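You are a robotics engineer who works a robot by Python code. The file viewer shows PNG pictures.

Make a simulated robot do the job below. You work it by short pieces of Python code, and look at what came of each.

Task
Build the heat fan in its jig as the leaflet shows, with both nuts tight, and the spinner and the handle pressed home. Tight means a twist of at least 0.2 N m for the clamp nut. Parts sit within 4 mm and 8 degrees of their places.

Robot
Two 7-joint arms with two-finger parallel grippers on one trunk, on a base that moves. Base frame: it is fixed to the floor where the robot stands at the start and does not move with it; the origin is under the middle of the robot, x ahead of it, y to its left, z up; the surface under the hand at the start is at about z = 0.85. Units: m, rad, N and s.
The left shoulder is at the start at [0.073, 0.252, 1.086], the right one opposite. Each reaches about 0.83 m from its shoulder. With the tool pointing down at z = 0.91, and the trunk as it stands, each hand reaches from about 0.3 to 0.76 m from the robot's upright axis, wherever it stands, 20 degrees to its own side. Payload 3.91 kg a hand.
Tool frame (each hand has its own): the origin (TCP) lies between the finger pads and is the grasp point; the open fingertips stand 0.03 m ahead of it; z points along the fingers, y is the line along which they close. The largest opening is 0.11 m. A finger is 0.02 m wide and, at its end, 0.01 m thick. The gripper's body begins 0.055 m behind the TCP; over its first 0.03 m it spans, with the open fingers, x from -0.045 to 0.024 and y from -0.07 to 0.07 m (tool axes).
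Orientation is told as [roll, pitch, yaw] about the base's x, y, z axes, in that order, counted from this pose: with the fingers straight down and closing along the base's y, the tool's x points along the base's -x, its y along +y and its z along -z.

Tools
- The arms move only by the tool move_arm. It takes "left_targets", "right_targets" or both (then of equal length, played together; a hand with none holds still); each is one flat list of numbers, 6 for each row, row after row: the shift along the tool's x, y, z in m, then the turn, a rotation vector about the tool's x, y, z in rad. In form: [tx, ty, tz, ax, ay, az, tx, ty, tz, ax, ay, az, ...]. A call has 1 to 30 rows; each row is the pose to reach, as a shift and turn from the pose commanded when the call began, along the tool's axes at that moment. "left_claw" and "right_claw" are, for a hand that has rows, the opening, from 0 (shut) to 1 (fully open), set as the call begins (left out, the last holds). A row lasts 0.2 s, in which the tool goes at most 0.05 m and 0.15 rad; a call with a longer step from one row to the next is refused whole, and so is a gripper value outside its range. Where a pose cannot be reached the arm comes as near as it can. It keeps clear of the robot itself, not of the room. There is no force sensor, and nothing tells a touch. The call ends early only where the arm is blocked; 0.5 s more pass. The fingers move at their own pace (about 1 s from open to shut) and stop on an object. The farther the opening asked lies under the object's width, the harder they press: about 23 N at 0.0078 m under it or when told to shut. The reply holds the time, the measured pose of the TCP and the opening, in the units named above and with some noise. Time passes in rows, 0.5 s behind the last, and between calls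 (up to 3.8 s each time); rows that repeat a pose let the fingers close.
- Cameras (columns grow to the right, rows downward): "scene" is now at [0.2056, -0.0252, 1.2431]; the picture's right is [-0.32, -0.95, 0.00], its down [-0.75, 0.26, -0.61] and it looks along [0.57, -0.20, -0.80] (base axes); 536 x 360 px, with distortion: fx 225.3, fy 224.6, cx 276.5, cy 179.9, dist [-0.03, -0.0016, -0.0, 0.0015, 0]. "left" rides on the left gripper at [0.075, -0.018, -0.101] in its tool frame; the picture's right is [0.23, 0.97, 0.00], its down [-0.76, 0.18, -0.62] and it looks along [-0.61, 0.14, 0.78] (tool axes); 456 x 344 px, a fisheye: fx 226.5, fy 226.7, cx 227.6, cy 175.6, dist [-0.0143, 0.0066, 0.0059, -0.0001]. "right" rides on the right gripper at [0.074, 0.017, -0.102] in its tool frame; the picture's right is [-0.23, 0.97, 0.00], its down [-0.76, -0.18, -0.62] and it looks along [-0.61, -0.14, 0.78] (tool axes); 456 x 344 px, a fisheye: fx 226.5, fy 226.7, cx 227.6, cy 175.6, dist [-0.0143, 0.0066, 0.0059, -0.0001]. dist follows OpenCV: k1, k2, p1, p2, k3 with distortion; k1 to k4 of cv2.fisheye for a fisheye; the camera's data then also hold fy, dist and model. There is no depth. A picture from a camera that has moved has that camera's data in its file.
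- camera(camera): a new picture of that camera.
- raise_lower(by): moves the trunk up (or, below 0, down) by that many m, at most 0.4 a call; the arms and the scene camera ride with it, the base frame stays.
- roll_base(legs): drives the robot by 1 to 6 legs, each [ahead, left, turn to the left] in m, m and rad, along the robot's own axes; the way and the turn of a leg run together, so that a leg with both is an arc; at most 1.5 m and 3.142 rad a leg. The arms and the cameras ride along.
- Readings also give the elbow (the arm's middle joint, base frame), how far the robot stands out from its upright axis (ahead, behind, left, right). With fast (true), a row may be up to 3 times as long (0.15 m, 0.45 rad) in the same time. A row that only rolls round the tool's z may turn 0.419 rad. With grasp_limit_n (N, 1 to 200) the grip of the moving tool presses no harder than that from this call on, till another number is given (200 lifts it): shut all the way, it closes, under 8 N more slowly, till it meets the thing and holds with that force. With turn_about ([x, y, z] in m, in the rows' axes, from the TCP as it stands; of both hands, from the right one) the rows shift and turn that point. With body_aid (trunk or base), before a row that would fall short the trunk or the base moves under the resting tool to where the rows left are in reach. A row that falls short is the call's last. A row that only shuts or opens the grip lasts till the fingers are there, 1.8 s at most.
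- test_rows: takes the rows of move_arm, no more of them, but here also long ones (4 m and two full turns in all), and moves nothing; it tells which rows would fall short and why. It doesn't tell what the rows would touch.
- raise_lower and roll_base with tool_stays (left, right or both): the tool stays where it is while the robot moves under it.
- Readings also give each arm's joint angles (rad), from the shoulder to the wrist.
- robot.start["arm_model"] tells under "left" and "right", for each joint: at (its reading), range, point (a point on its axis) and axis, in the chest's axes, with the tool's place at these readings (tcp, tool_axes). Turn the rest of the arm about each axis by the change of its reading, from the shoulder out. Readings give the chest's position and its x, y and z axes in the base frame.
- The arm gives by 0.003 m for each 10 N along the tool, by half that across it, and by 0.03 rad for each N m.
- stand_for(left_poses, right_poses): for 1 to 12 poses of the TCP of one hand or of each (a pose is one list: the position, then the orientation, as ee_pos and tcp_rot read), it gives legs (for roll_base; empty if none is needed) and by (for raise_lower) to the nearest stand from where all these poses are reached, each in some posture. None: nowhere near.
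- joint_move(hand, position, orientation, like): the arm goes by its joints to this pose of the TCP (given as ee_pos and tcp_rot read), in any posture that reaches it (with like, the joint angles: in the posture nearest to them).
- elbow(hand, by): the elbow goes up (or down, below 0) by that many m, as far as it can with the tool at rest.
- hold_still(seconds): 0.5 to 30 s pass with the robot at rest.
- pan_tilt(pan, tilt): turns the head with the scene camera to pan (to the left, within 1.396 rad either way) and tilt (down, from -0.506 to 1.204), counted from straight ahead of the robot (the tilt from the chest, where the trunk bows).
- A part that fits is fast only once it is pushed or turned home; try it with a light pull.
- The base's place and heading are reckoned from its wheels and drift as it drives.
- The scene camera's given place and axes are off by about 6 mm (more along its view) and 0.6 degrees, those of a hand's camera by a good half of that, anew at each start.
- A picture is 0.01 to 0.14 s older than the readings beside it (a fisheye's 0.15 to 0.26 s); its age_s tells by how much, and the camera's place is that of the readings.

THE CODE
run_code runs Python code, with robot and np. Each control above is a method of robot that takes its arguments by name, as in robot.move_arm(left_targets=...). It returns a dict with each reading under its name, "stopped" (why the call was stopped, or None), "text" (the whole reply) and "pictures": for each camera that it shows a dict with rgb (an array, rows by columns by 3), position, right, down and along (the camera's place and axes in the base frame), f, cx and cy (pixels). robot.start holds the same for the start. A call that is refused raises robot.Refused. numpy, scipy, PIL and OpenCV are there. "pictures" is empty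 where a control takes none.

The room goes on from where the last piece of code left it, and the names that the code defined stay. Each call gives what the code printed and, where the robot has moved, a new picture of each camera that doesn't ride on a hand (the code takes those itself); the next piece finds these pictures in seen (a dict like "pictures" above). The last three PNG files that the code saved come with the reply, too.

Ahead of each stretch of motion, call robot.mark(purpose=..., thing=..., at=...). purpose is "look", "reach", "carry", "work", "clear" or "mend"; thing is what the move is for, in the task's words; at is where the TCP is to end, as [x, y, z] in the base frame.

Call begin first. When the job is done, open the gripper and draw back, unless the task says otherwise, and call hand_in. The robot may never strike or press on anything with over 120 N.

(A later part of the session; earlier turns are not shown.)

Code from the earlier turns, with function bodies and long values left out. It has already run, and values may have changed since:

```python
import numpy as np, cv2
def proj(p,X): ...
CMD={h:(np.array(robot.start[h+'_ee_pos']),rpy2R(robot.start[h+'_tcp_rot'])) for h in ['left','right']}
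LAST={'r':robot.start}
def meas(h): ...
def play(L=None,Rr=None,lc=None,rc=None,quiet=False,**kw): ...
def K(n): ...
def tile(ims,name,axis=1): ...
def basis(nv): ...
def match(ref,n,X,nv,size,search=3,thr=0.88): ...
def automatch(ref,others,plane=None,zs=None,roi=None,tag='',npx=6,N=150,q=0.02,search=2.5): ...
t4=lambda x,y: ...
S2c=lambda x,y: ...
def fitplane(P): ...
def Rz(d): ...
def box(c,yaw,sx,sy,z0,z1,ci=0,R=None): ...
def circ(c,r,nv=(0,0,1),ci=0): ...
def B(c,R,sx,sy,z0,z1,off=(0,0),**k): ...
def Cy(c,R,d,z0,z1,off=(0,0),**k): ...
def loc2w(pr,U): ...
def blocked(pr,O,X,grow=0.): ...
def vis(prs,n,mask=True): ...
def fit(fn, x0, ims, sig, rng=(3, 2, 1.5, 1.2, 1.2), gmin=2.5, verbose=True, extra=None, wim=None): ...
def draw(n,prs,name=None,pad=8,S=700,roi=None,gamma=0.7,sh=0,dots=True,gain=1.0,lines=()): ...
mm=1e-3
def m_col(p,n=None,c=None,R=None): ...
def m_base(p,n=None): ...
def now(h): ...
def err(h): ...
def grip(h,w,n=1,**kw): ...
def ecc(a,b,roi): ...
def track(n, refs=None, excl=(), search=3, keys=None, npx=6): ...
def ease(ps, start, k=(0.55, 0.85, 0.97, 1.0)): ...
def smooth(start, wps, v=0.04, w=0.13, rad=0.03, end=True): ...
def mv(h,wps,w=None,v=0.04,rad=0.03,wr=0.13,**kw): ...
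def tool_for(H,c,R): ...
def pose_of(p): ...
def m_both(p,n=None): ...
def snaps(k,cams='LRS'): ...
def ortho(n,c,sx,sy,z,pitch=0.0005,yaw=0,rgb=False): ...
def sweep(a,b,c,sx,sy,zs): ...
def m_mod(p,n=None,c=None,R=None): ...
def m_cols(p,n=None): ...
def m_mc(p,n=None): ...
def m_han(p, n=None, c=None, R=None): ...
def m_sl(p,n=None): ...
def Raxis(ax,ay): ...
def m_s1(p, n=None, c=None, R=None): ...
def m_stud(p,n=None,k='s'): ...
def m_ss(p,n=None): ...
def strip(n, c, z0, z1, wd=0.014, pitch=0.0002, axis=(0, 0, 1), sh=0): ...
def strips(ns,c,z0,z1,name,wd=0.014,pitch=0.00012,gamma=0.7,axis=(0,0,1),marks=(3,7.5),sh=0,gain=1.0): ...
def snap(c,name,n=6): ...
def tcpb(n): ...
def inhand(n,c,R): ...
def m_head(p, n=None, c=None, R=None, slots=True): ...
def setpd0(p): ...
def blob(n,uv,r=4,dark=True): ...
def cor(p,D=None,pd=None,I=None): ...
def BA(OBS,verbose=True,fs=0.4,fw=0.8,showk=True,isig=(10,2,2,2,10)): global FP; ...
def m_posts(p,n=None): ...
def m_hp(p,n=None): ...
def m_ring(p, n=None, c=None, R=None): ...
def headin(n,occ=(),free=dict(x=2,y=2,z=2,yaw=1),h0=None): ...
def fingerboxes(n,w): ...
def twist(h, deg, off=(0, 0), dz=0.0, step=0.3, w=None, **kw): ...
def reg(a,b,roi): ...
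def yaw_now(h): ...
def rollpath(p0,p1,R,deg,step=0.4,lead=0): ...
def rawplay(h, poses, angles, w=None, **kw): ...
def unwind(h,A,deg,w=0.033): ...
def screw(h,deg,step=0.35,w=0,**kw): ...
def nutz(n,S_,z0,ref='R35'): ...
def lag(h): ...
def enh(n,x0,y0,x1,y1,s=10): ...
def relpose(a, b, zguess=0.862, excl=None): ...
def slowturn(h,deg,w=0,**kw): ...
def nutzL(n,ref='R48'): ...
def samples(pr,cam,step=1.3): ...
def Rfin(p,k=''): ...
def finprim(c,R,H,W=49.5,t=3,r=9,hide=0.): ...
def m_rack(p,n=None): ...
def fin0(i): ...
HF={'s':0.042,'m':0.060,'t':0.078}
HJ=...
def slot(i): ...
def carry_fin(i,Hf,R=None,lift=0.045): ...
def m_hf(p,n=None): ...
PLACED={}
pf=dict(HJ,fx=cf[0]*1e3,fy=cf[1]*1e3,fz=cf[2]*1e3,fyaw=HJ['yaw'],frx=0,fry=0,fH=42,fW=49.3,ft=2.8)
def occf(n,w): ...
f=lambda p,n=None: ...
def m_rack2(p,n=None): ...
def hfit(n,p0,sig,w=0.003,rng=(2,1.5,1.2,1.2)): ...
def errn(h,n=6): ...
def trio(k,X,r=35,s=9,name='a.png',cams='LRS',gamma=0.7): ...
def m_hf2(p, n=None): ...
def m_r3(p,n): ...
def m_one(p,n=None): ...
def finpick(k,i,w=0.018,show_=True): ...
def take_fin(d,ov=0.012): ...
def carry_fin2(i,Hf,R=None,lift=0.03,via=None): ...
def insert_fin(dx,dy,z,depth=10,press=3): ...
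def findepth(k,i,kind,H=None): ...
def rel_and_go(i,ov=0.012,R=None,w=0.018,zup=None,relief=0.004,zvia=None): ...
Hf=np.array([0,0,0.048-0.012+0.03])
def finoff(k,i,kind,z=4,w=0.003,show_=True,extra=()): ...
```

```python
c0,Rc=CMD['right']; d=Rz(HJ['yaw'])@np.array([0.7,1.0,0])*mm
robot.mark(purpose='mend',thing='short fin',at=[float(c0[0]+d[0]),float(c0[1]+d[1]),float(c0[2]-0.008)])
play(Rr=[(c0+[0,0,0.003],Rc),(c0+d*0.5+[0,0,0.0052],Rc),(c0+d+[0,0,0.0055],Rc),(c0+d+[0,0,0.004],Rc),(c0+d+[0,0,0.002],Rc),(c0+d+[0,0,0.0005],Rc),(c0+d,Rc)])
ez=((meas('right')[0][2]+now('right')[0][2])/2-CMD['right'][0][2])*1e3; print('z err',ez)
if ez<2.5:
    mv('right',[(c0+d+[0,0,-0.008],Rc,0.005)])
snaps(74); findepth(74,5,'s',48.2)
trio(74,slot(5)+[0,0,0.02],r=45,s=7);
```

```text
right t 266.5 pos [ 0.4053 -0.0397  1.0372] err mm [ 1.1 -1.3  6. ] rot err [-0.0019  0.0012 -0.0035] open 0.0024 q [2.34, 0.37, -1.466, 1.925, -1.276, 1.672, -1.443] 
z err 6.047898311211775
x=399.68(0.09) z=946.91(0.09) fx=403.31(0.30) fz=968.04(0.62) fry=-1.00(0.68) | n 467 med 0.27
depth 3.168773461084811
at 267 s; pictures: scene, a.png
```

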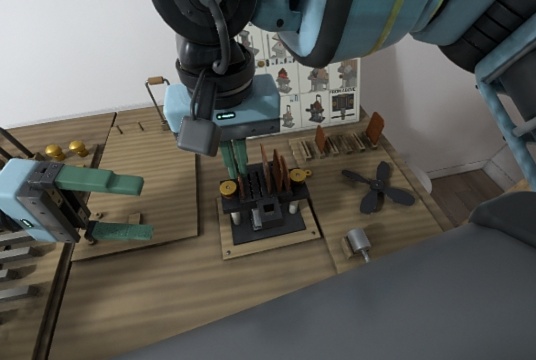

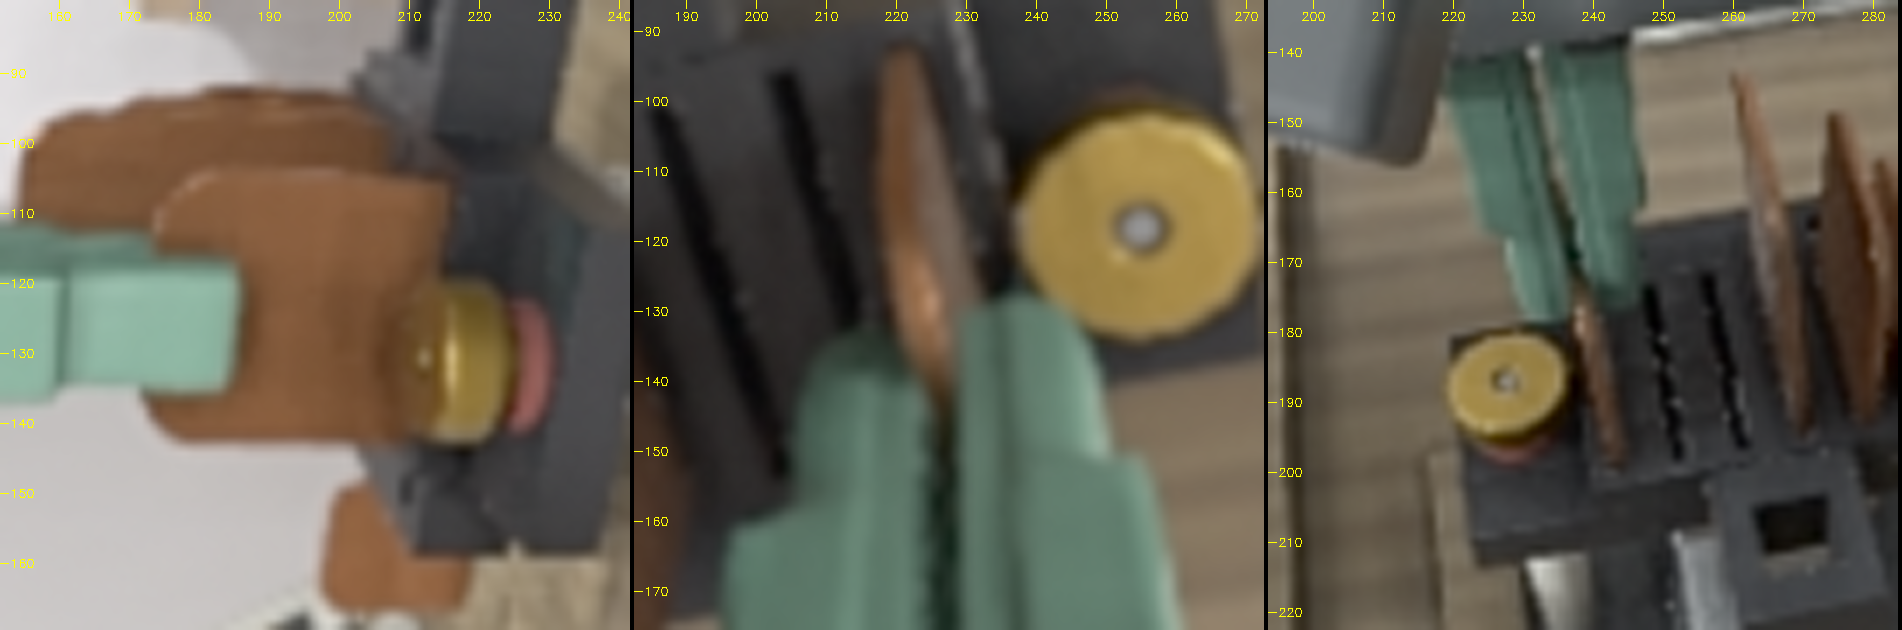

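```python
o=finoff(74,5,'s',z=0.3)
# compare the slot ends seen earlier, before the fin hid them
for n in ('R69','R70','R66'):
    pass
a=[ortho(n,slot(4)[:2],0.075,0.06,slot(4)[2],pitch=0.0001,yaw=HJ['yaw'],rgb=True) for n in ('R70','R74','S71')]
a=[(np.clip(x/255*2.2,0,1)**0.8*255).astype(np.uint8) for x in a]
tile(a,'b.png')
```

```text
x=399.68(0.09) z=946.91(0.09) fx=403.06(0.25) fz=972.18(0.29) fry=-0.32(0.59) fH=47.84(0.34) | n 488 med 0.27
L [-0.55 -0.06  0.97]
x=401.12(0.05) y=-75.09(0.05) yaw=-6.32(0.06) fx=404.31(0.55) fy=-40.83(0.14) fyaw=-7.75(0.61) | n 775 med 0.31
R [-0.6  -0.6   0.97] dyaw -1.4304745158594594
x=399.76(0.11) y=-75.24(0.07) fx=403.61(0.99) fy=-41.17(0.33) fyaw=-8.03(0.82) | n 538 med 0.19
S [ 0.01 -0.71  0.97] dyaw -1.5862114528965057
at 267 s; pictures: a.png, b.png
```

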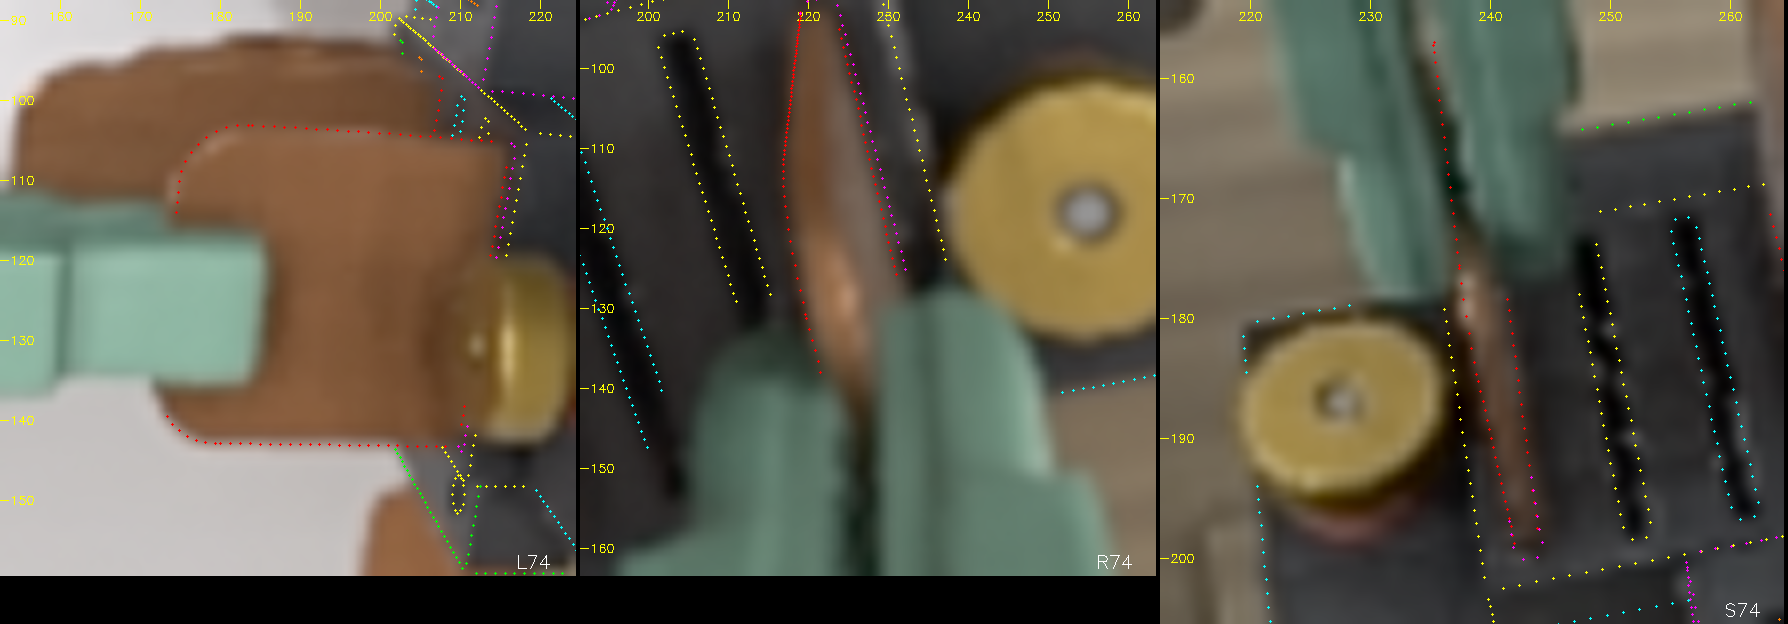

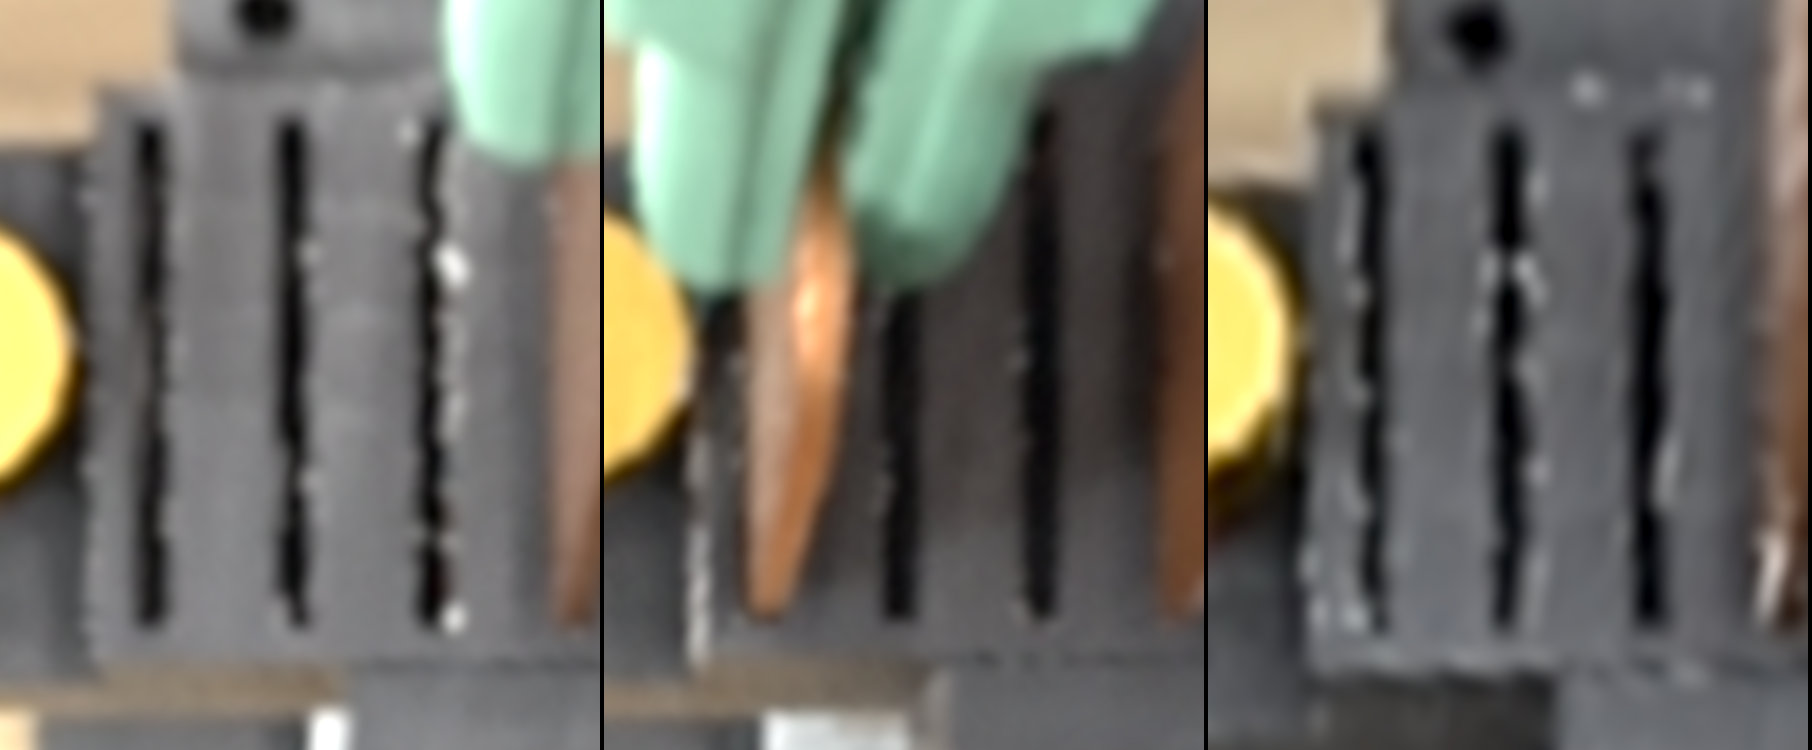

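```python
c0,Rc=CMD['right']
mv('right',[(c0+[0,0,0.0075],Rc,0.004)])
snaps(75)
o=finoff(75,5,'s',z=2)
```

```text
right t 267.4 pos [ 0.4057 -0.0398  1.0375] err mm [ 1.5 -1.4 -1.2] rot err [ 0.0001  0.001  -0.0015] open 0.0024 q [2.34, 0.372, -1.463, 1.927, -1.276, 1.672, -1.443] 
x=400.65(0.10) z=945.83(0.09) fx=404.93(0.26) fz=969.55(0.55) fry=-0.64(0.60) fH=47.79(0.49) | n 481 med 0.3
L [ 0.35  0.04 -0.58]
x=401.62(0.06) y=-75.32(0.05) yaw=-6.28(0.07) fx=404.70(0.60) fy=-40.18(0.41) fyaw=-7.88(1.31) | n 687 med 0.35
R [-0.79  0.27 -0.58] dyaw -1.5996089121773505
x=399.75(0.12) y=-75.25(0.07) fx=404.62(1.00) fy=-40.42(0.81) fyaw=-6.43(1.83) | n 533 med 0.21
S [ 0.93  0.16 -0.58] dyaw 0.018294702934186446
at 267 s; pictures: scene, a.png
```

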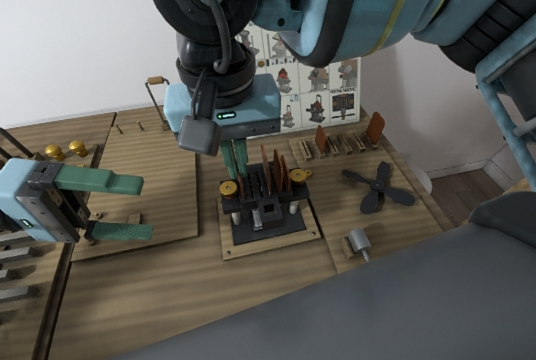

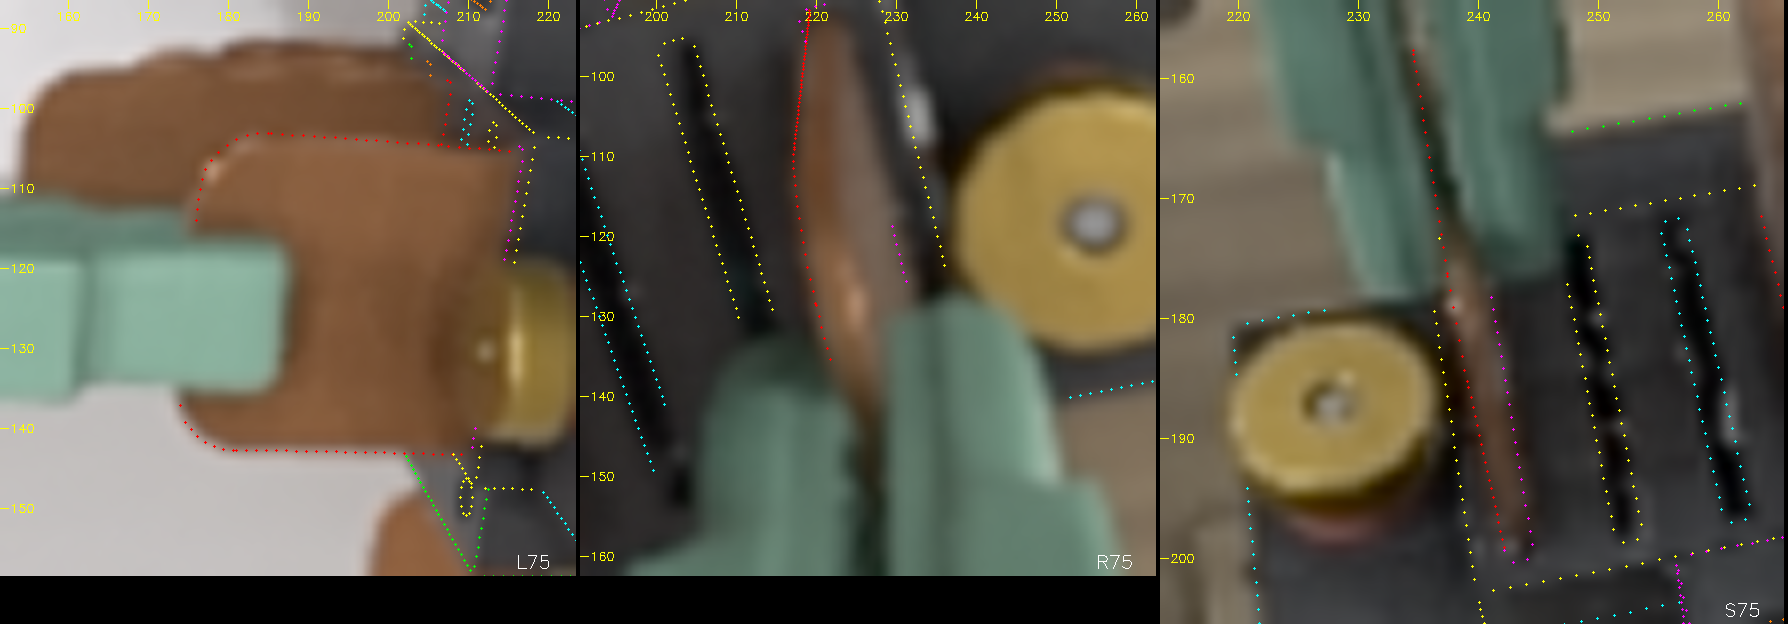

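```python
c0,Rc=CMD['right']
robot.mark(purpose='carry',thing='short fin',at=[float(c0[0]),float(c0[1]),float(c0[2]-0.011)])
mv('right',[(c0+[0,0,-0.0065],Rc,0.004)])
ez=((meas('right')[0][2]+now('right')[0][2])/2-CMD['right'][0][2])*1e3; print('z err',ez)
if ez<2.5:
    mv('right',[(c0+[0,0,-0.013],Rc,0.005)])
snaps(76); findepth(76,5,'s',48.0)
trio(76,slot(5)+[0,0,0.02],r=45,s=7);
```

```text
right t 268.0 pos [ 0.4053 -0.0377  1.0366] err mm [1.1 0.7 4.4] rot err [ 0.0009 -0.0011 -0.0015] open 0.0024 q [2.337, 0.37, -1.463, 1.925, -1.278, 1.67, -1.443] 
z err 5.229716861972156
x=400.34(0.10) z=946.01(0.09) fx=404.92(0.24) fz=971.16(0.24) fry=-0.90(0.56) | n 490 med 0.3
depth -0.847541050511154
at 268 s; pictures: scene, a.png
```

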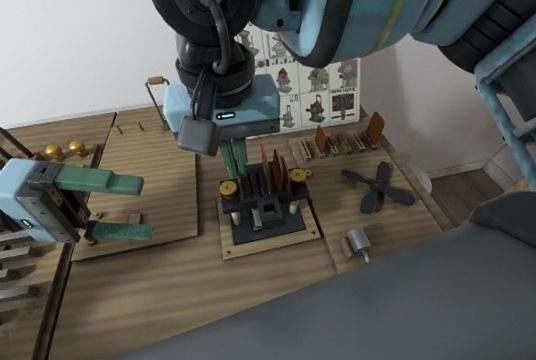

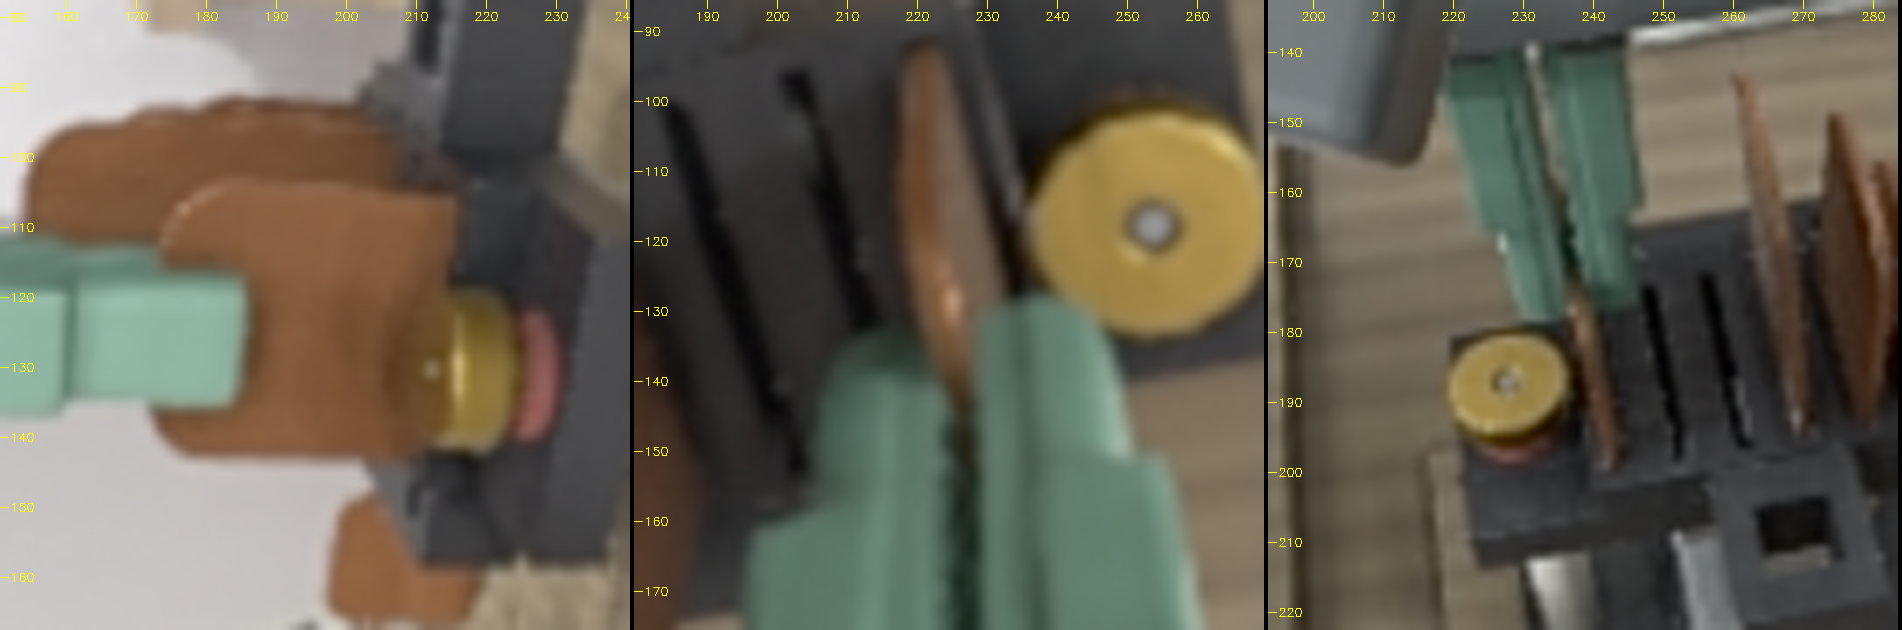

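```python
snaps(77)
o=finoff(77,5,'s',z=0.5)
o=finoff(76,5,'s',z=0.5,show_=False)
a=[ortho(n,slot(4)[:2],0.075,0.05,slot(4)[2],pitch=0.0001,yaw=HJ['yaw'],rgb=True) for n in ('R73','R75','R77')]
a=[(np.clip(x/255*2.2,0,1)**0.8*255).astype(np.uint8) for x in a]
tile(a,'b.png')
```

```text
x=400.33(0.10) z=946.01(0.09) fx=404.94(0.24) fz=971.28(0.29) fry=-0.96(0.56) fH=47.94(0.34) | n 486 med 0.29
L [0.67 0.08 0.97]
x=401.16(0.05) y=-73.89(0.05) yaw=-6.32(0.06) fx=404.75(0.42) fy=-38.10(0.12) fyaw=-6.36(0.47) | n 744 med 0.27
R [-0.37  0.97  0.97] dyaw -0.03648072281344916
x=399.74(0.11) y=-75.28(0.07) fx=404.94(0.99) fy=-39.76(0.30) fyaw=-6.50(0.77) | n 553 med 0.19
S [1.18 0.88 0.97] dyaw -0.0491558231028808
x=400.33(0.10) z=946.01(0.09) fx=404.96(0.24) fz=971.26(0.29) fry=-1.00(0.56) fH=47.94(0.34) | n 491 med 0.29
L [0.69 0.08 0.95]
x=401.16(0.05) y=-73.89(0.05) yaw=-6.32(0.06) fx=404.71(0.42) fy=-38.08(0.12) fyaw=-6.36(0.47) | n 750 med 0.27
R [-0.41  0.98  0.95] dyaw -0.03461448466023942
x=399.75(0.11) y=-75.28(0.07) fx=404.96(0.99) fy=-39.78(0.30) fyaw=-6.54(0.77) | n 549 med 0.2
S [1.2  0.86 0.95] dyaw -0.09108287518240221
at 268 s; pictures: a.png, b.png
```

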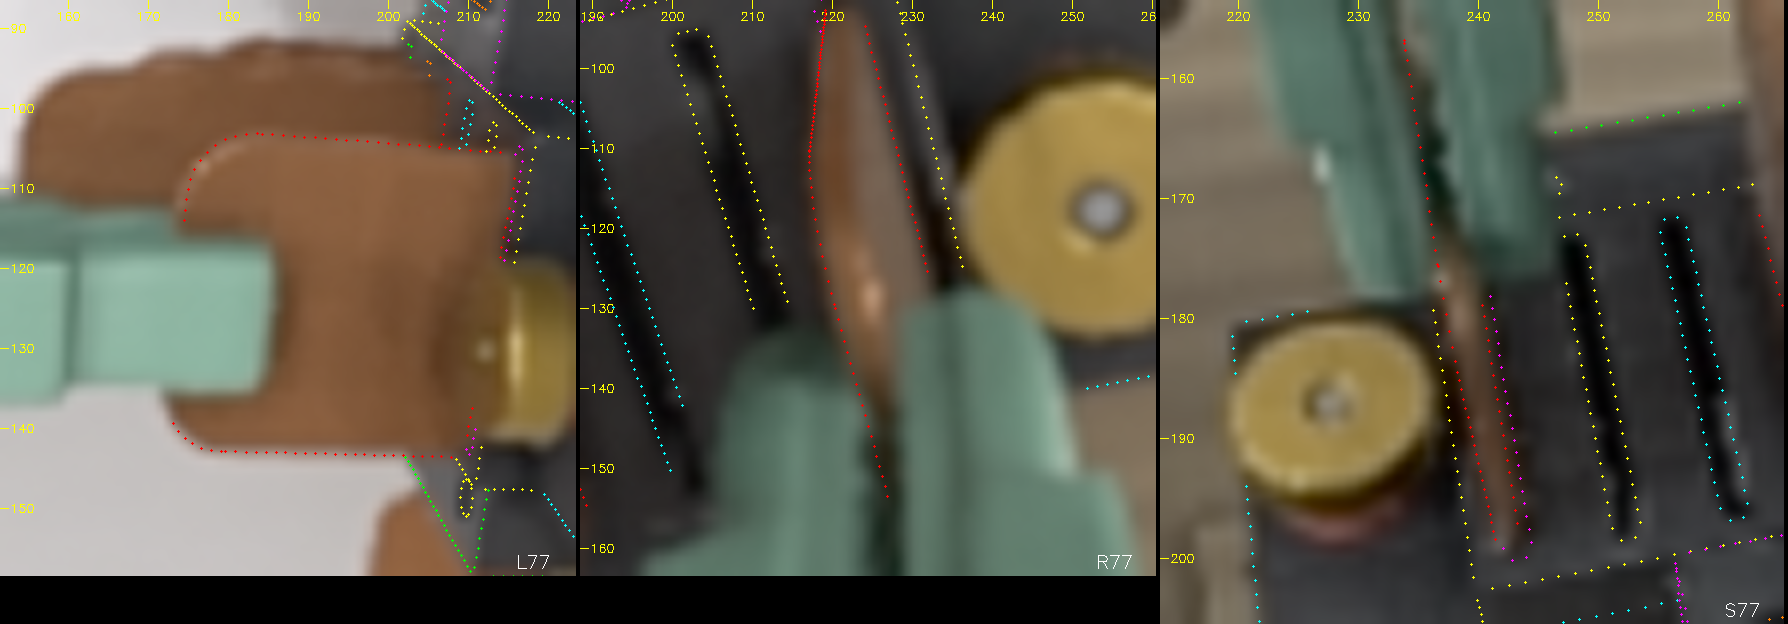

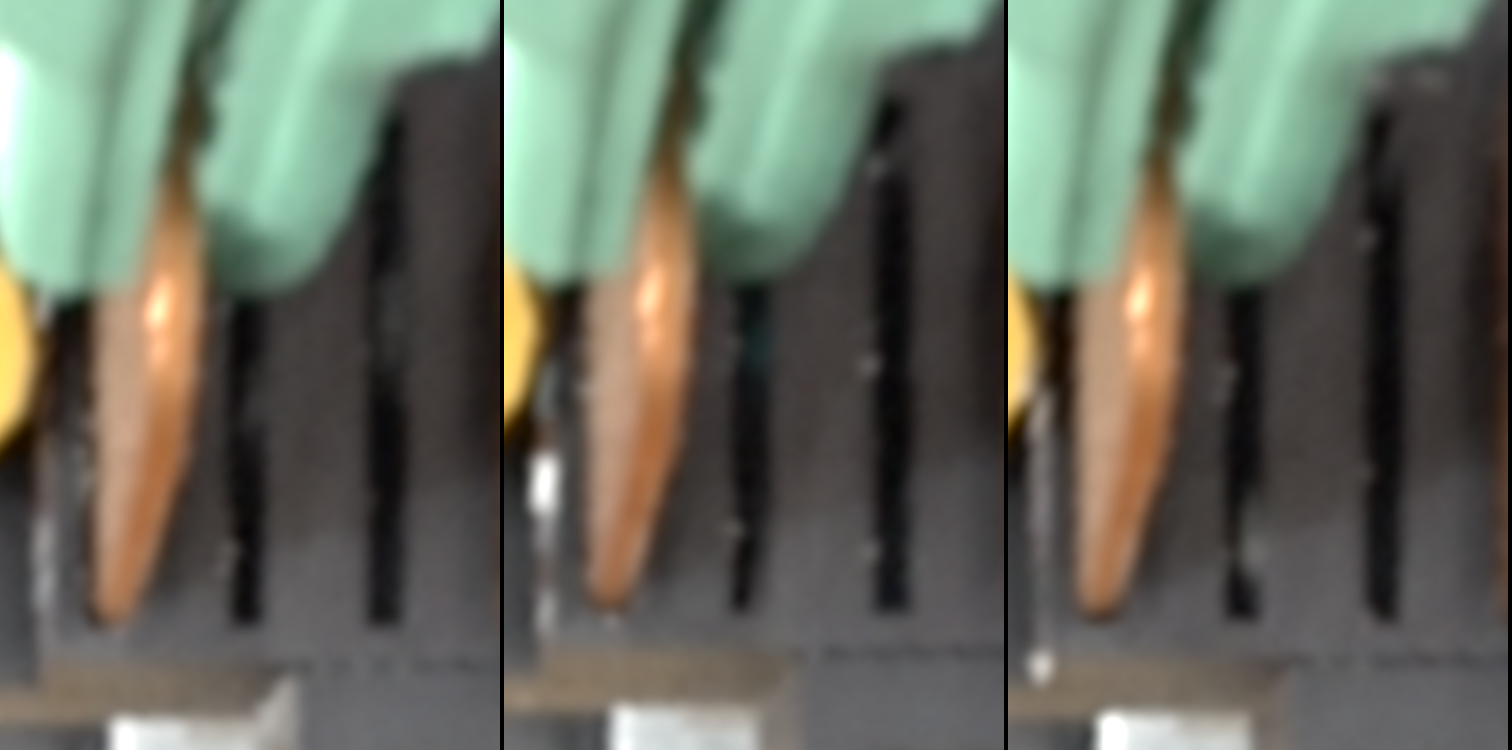

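```python
c0,Rc=CMD['right']; d=Rz(HJ['yaw'])@np.array([-0.7,-1.0,0])*mm
robot.mark(purpose='mend',thing='short fin',at=[float(c0[0]+d[0]),float(c0[1]+d[1]),float(c0[2]-0.006)])
up=np.array([0,0,0.0045])
play(Rr=[(c0+up*0.7,Rc),(c0+up+d*0.3,Rc),(c0+up+d*0.7,Rc),(c0+up+d,Rc),(c0+up+d,Rc),(c0+up+d,Rc)])
snaps(78)
o=finoff(78,5,'s',z=0)
```

```text
right t 269.3 pos [ 0.4033 -0.0401  1.0381] err mm [-0.  -0.8  1.4] rot err [ 0.0011  0.0009 -0.0035] open 0.0024 q [2.337, 0.374, -1.461, 1.93, -1.278, 1.67, -1.442] 
x=400.64(0.09) z=946.06(0.09) fx=404.59(0.25) fz=971.33(0.28) fry=-0.62(0.57) fH=48.03(0.34) | n 501 med 0.26
L [0.02 0.   0.97]
x=400.51(0.05) y=-75.87(0.05) yaw=-6.33(0.06) fx=403.94(0.40) fy=-40.22(0.13) fyaw=-5.93(0.49) | n 756 med 0.28
R [-0.53  0.81  0.97] dyaw 0.40035639479904095
x=399.77(0.11) y=-75.26(0.07) fx=404.22(0.99) fy=-40.63(0.34) fyaw=-7.30(0.85) | n 559 med 0.21
S [ 0.53 -0.09  0.97] dyaw -0.8515550868680162
at 269 s; pictures: scene, a.png
```

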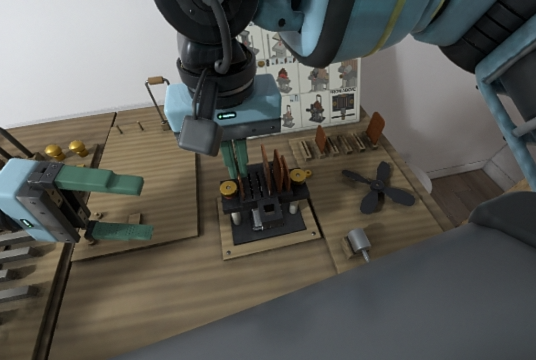

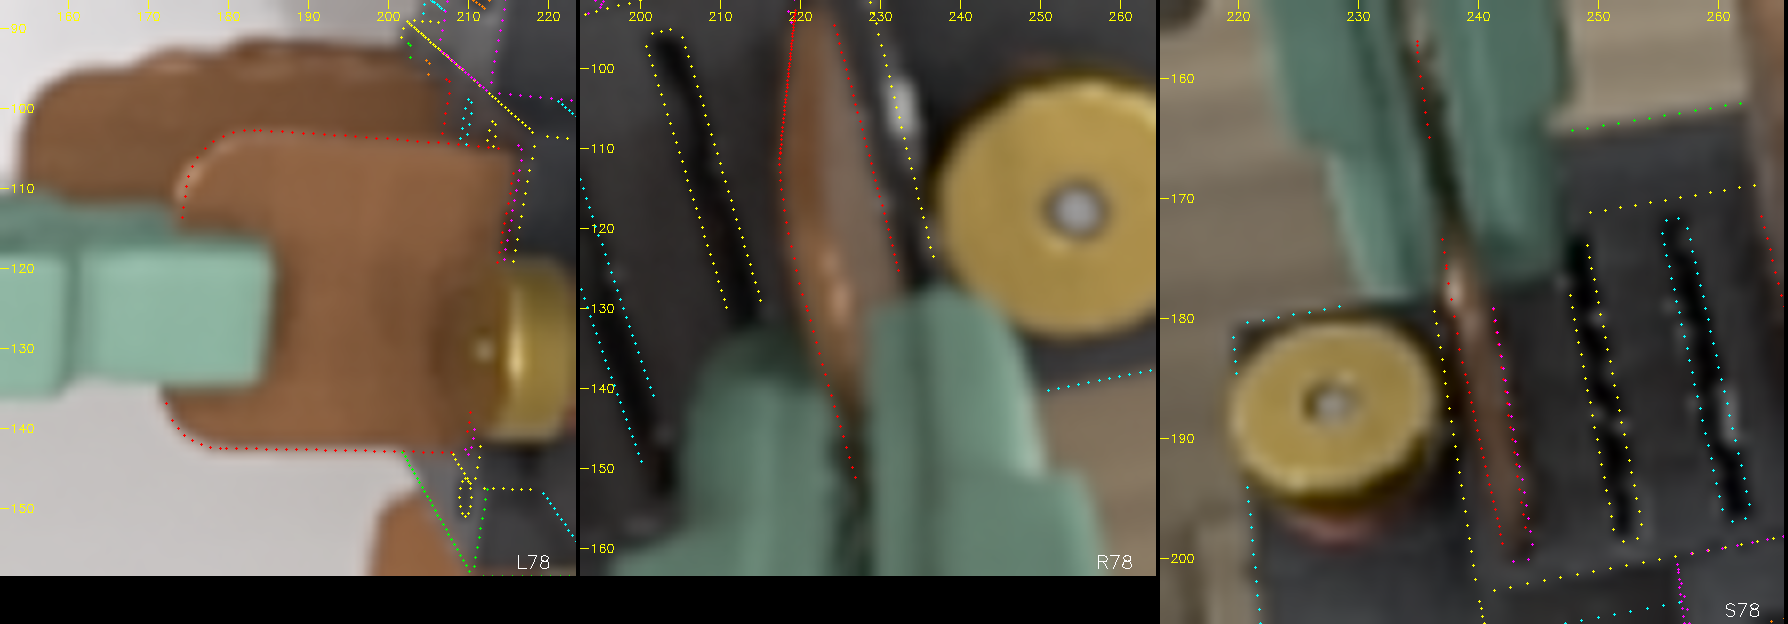

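```python
c0,Rc=CMD['right']; d=Rz(HJ['yaw'])@np.array([0.15,-0.8,0])*mm
play(Rr=[(c0+d*0.5,Rc),(c0+d,Rc),(c0+d+[0,0,-0.0005],Rc),(c0+d+[0,0,-0.001],Rc),(c0+d+[0,0,-0.001],Rc)])
snaps(79)
o=finoff(79,5,'s',z=0)
```

```text
right t 270.5 pos [ 0.4033 -0.0414  1.0348] err mm [-0.1 -1.3 -0.9] rot err [0.0032 0.0017 0.0005] open 0.0024 q [2.334, 0.379, -1.463, 1.936, -1.281, 1.669, -1.443] 
x=400.55(0.09) z=946.23(0.08) fx=404.47(0.26) fz=969.41(0.54) fry=-0.81(0.61) fH=47.90(0.49) | n 493 med 0.28
L [-0.01 -0.   -1.11]
x=399.66(0.05) y=-76.20(0.05) yaw=-6.32(0.06) fx=403.48(0.55) fy=-42.42(0.41) fyaw=-7.15(1.28) | n 759 med 0.27
R [ 0.08 -1.01 -1.11] dyaw -0.8285213110183873
x=399.80(0.11) y=-75.47(0.07) fx=404.23(1.00) fy=-41.02(0.82) fyaw=-6.27(1.83) | n 545 med 0.19
S [ 0.53 -0.27 -1.11] dyaw 0.17905614896763122
at 271 s; pictures: scene, a.png
```

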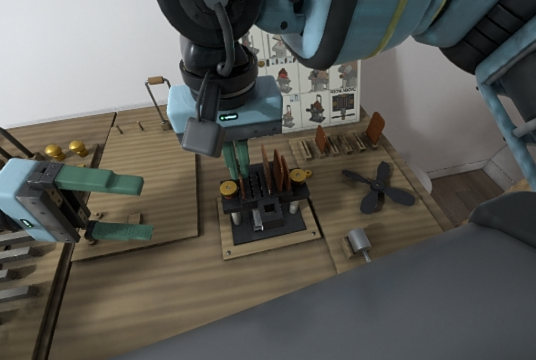

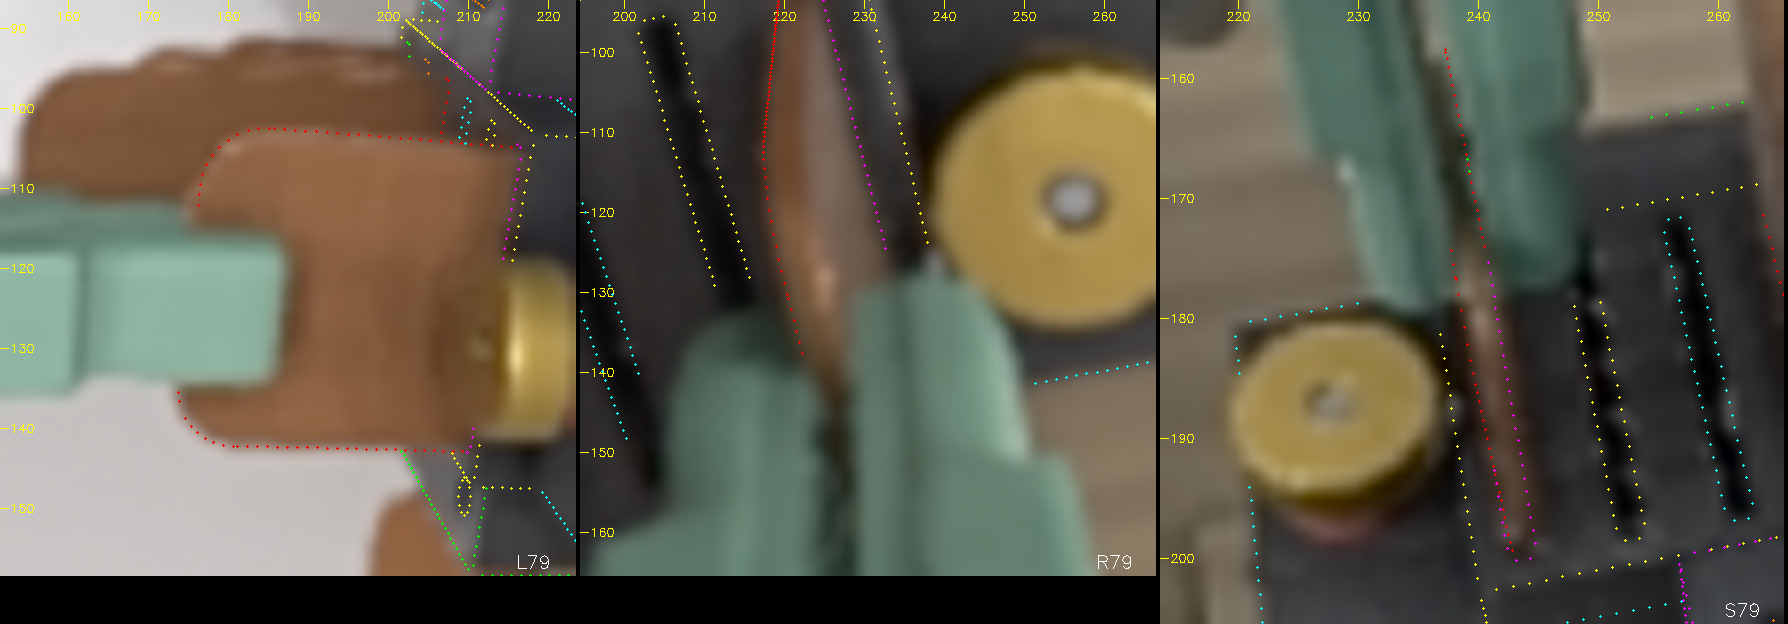

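```python
c0,Rc=CMD['right']; d=Rz(HJ['yaw'])@np.array([0.1,0.8,0])*mm
robot.mark(purpose='carry',thing='short fin',at=[float(c0[0]),float(c0[1]),float(c0[2]-0.011)])
mv('right',[(c0+d+[0,0,-0.005],Rc,0.004),(c0+d+[0,0,-0.012],Rc,0.004)],rad=0.002)
snaps(80); findepth(80,5,'s',48.0)
trio(80,slot(5)+[0,0,0.02],r=45,s=7);
```

```text
right t 271.5 pos [ 0.4044 -0.0405  1.0262] err mm [ 0.8 -1.2  2.5] rot err [ 0.002  -0.0002  0.0005] open 0.0024 q [2.318, 0.377, -1.473, 1.943, -1.3, 1.658, -1.44] 
x=400.30(0.09) z=946.32(0.08) fx=404.17(0.40) fz=961.30(0.34) fry=-0.15(0.82) | n 483 med 0.27
depth 9.317864206881268
at 272 s; pictures: scene, a.png
```

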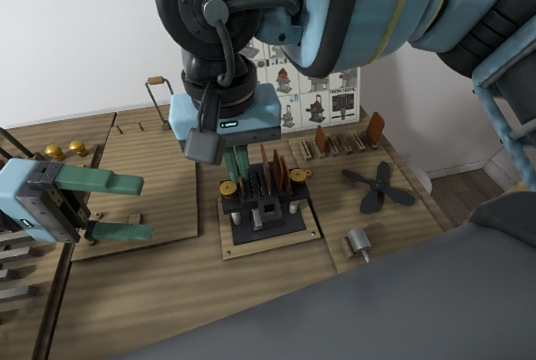

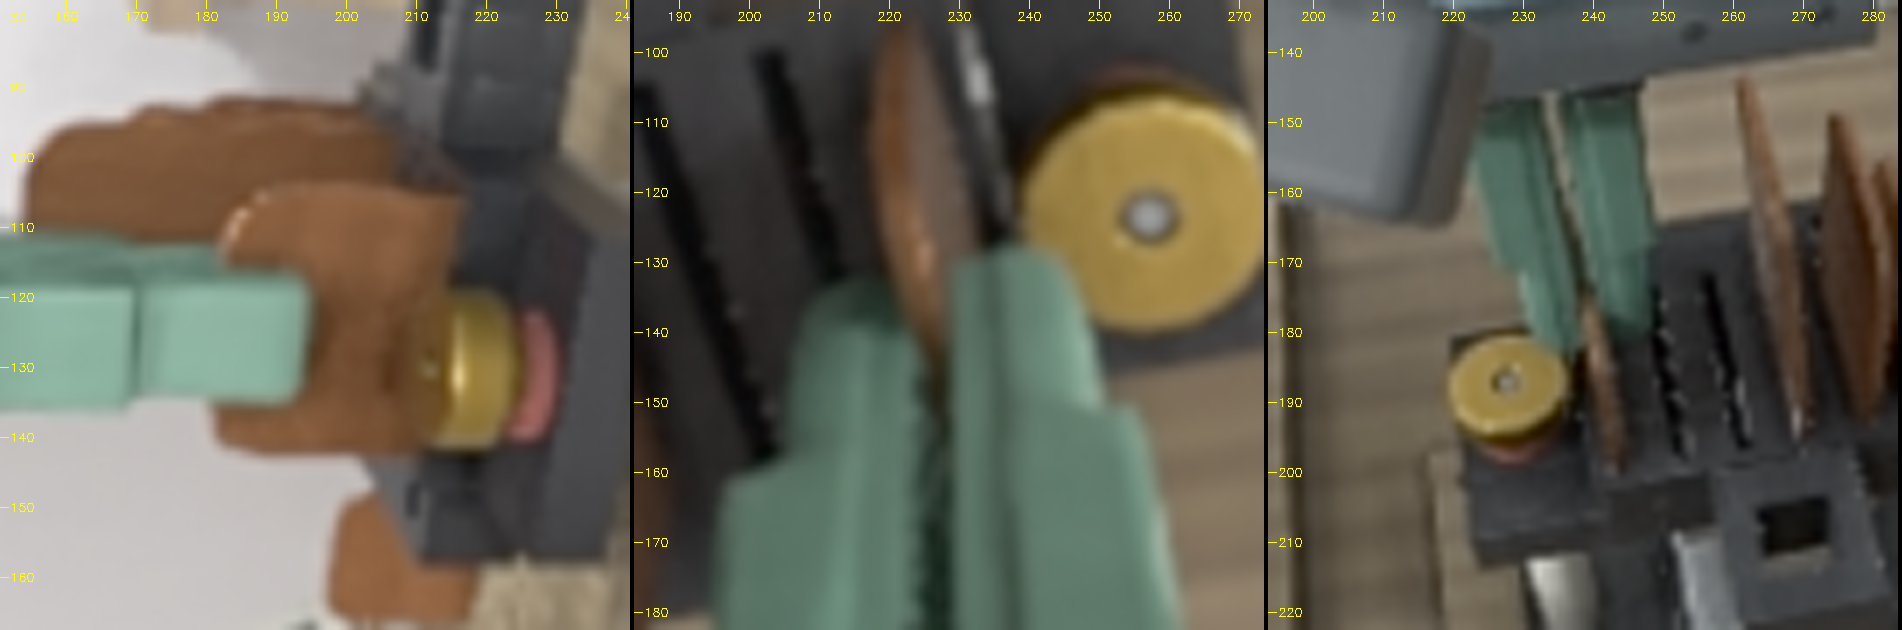

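```python
PLACED[5]='s'
g=rel_and_go(2,relief=0.003,zup=1.082)
snaps(81)
d=finpick(81,2)
```

```text
right t 275.5 pos [ 0.5372 -0.2554  0.9619] err mm [ 1.4 -1.8 -0.7] rot err [ 0.0034  0.0037 -0.002 ] open 0.0185 q [2.128, 0.812, -1.508, 1.691, -1.522, 1.663, -2.154] 
x=539.33(1.22) y=-255.60(0.50) yaw=-9.13(0.31) rx=-0.24(0.27) | n 91 med 0.12
fin top - fingertip centre (mm) [ 3.17 -0.16 -6.79] tool yaw [ 0.1248  0.1992 -5.9466]
at 275 s; pictures: scene, a.png
```

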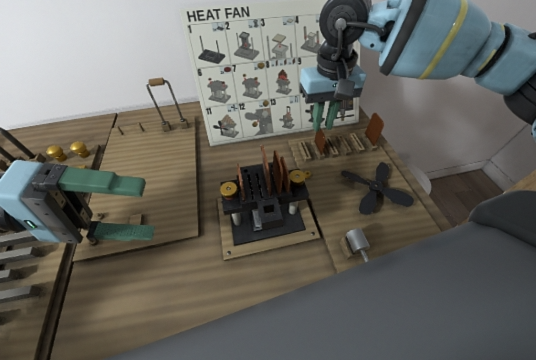

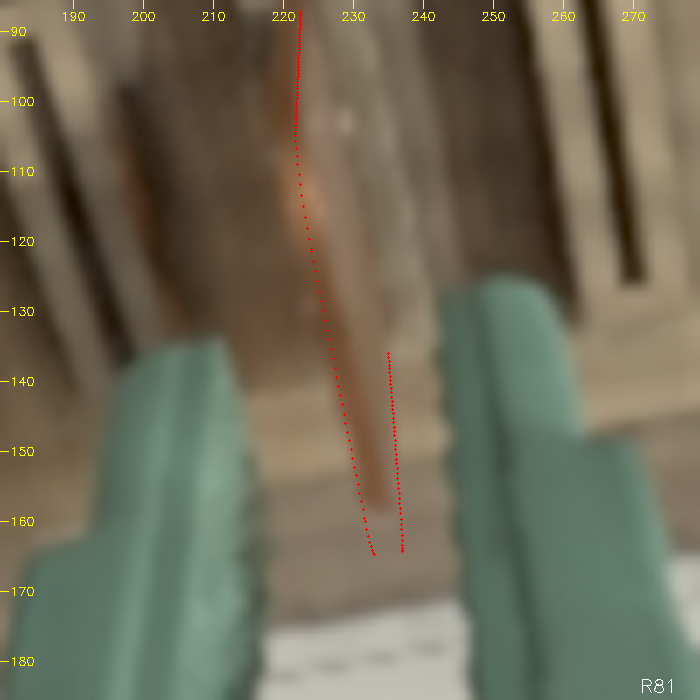

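```python
take_fin(np.array([0.0,-0.0004,-0.0068]))
Hf=np.array([0,0,0.064-0.012+0.03])
BRJ=np.array([0.0002,-0.0013,0.0005])
if 0.001<LAST['r']['right_opening']<0.004:
    carry_fin2(4,Hf,lift=0.05)
    snaps(82)
    o=finoff(82,4,'m')
```

```text
right t 277.0 pos [ 0.5366 -0.2551  0.9425] err mm [ 0.8 -1.1 -1.3] rot err [ 0.0034  0.0037 -0.002 ] open 0.0023 q [2.094, 0.817, -1.518, 1.698, -1.548, 1.63, -2.154] 
right t 280.3 pos [ 0.4036 -0.0541  1.0565] err mm [ 1.1 -0.9 -0.5] rot err [-0.0018  0.0022 -0.0015] open 0.0023 q [2.36, 0.415, -1.457, 1.943, -1.243, 1.684, -1.466] 
x=399.96(0.09) z=946.05(0.09) fx=400.84(0.37) fz=973.96(0.53) fry=0.65(0.52) fH=63.98(0.47) | n 482 med 0.3
L [-1.47 -0.17  3.61]
x=400.63(0.05) y=-74.88(0.05) yaw=-6.17(0.06) fx=401.21(0.40) fy=-54.61(0.10) fyaw=-6.50(0.36) | n 717 med 0.28
R [-1.6  -0.78  3.61] dyaw -0.3250933717049831
x=399.68(0.12) y=-75.32(0.08) fx=401.14(0.99) fy=-55.55(0.22) fyaw=-6.33(0.50) | n 556 med 0.21
S [-0.77 -1.18  3.61] dyaw 0.1197262180862051
at 280 s; pictures: scene, a.png
```

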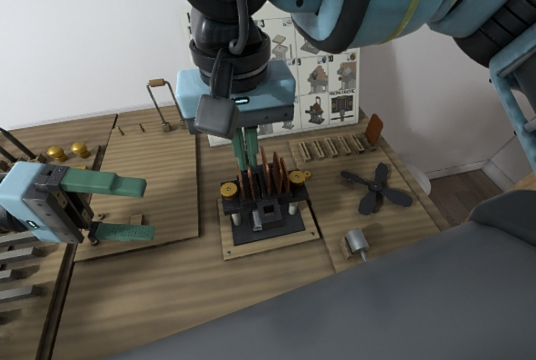

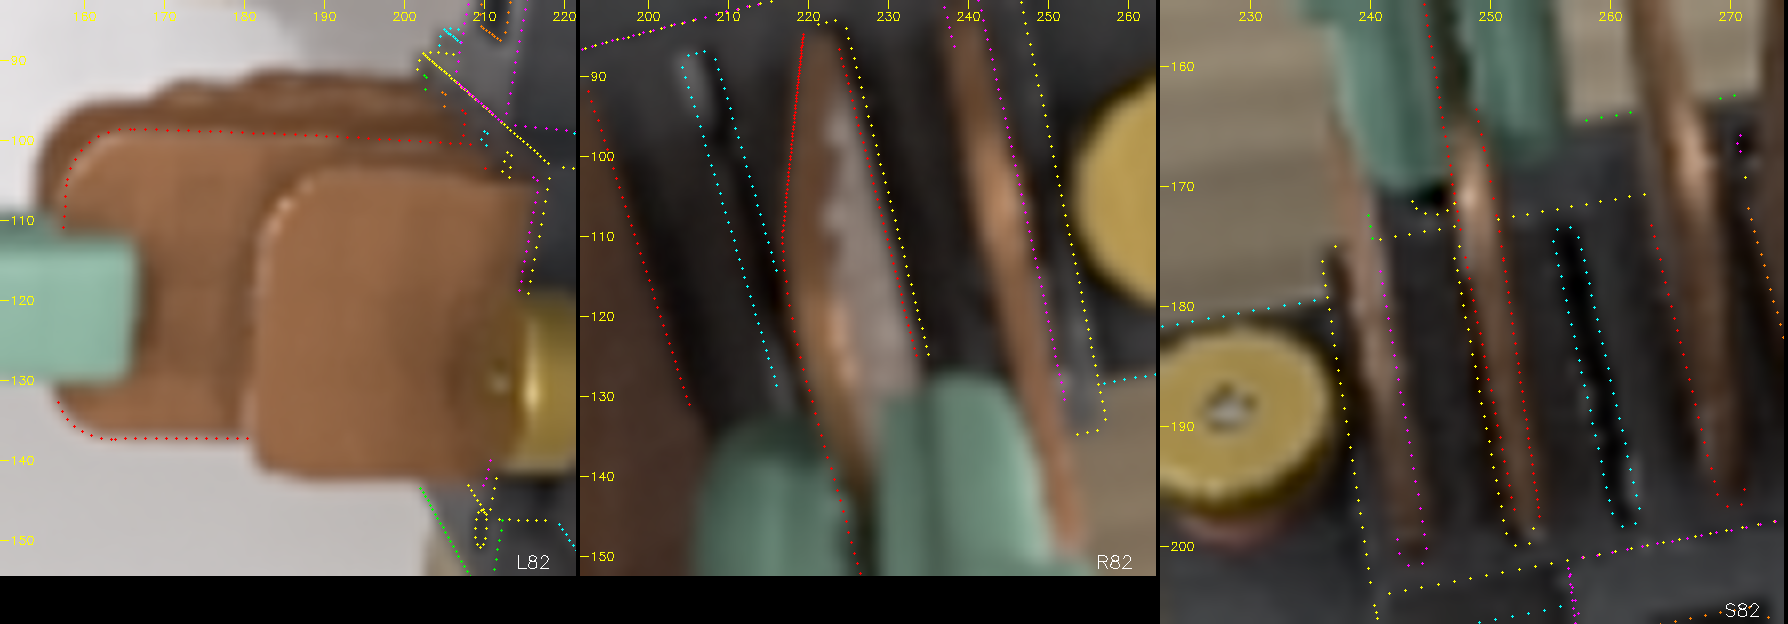

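```python
def depthL(k,i,kind,z0=0):
    c=slot(i)*1e3; q0=dict(pf); q0.update(fx=c[0],fy=c[1],fz=c[2]+z0,fH=HF[kind]*1e3,fW=49.3,ft=3,fyaw=HJ['yaw'])
    fn=(lambda p,n:m_hf(p,n)+occf('R%d'%k,0.003))
    q=fit(fn,q0,['L%d'%k],dict(x=2,z=2,fx=2,fz=4,fry=2),rng=(3,2,1.5,1.2,1.2)); dd=q['z']+q['bh']-q['fz']; print('depth',dd); return dd
c0,Rc=CMD['right']; d=Rz(HJ['yaw'])@np.array([1.2,0.95,0])*mm
mv('right',[(c0+d+[0,0,-0.0015],Rc,0.003),(c0+d+[0,0,-0.0075],Rc,0.003)],rad=0.001)
snaps(83,'LR'); dd=depthL(83,4,'m',-2)
if dd>1.0:
    mv('right',[(c0+d+[0,0,-0.0165],Rc,0.005)])
snaps(84); depthL(84,4,'m',-9 if dd>1 else 0)
trio(84,slot(4)+[0,0,0.03],r=45,s=7);
```

```text
right t 281.0 pos [ 0.4046 -0.054   1.055 ] err mm [ 0.8 -1.7  5.5] rot err [-0.0018  0.0022 -0.0035] open 0.0023 q [2.354, 0.412, -1.457, 1.937, -1.25, 1.682, -1.468] 
x=400.07(0.09) z=946.01(0.09) fx=405.72(0.34) fz=971.07(0.38) fry=-3.54(0.47) | n 476 med 0.3
depth -0.7662044075240146
x=400.08(0.09) z=946.01(0.09) fx=405.65(0.34) fz=971.23(0.39) fry=-3.47(0.48) | n 474 med 0.32
depth -0.9200786920105202
at 281 s; pictures: scene, a.png
```

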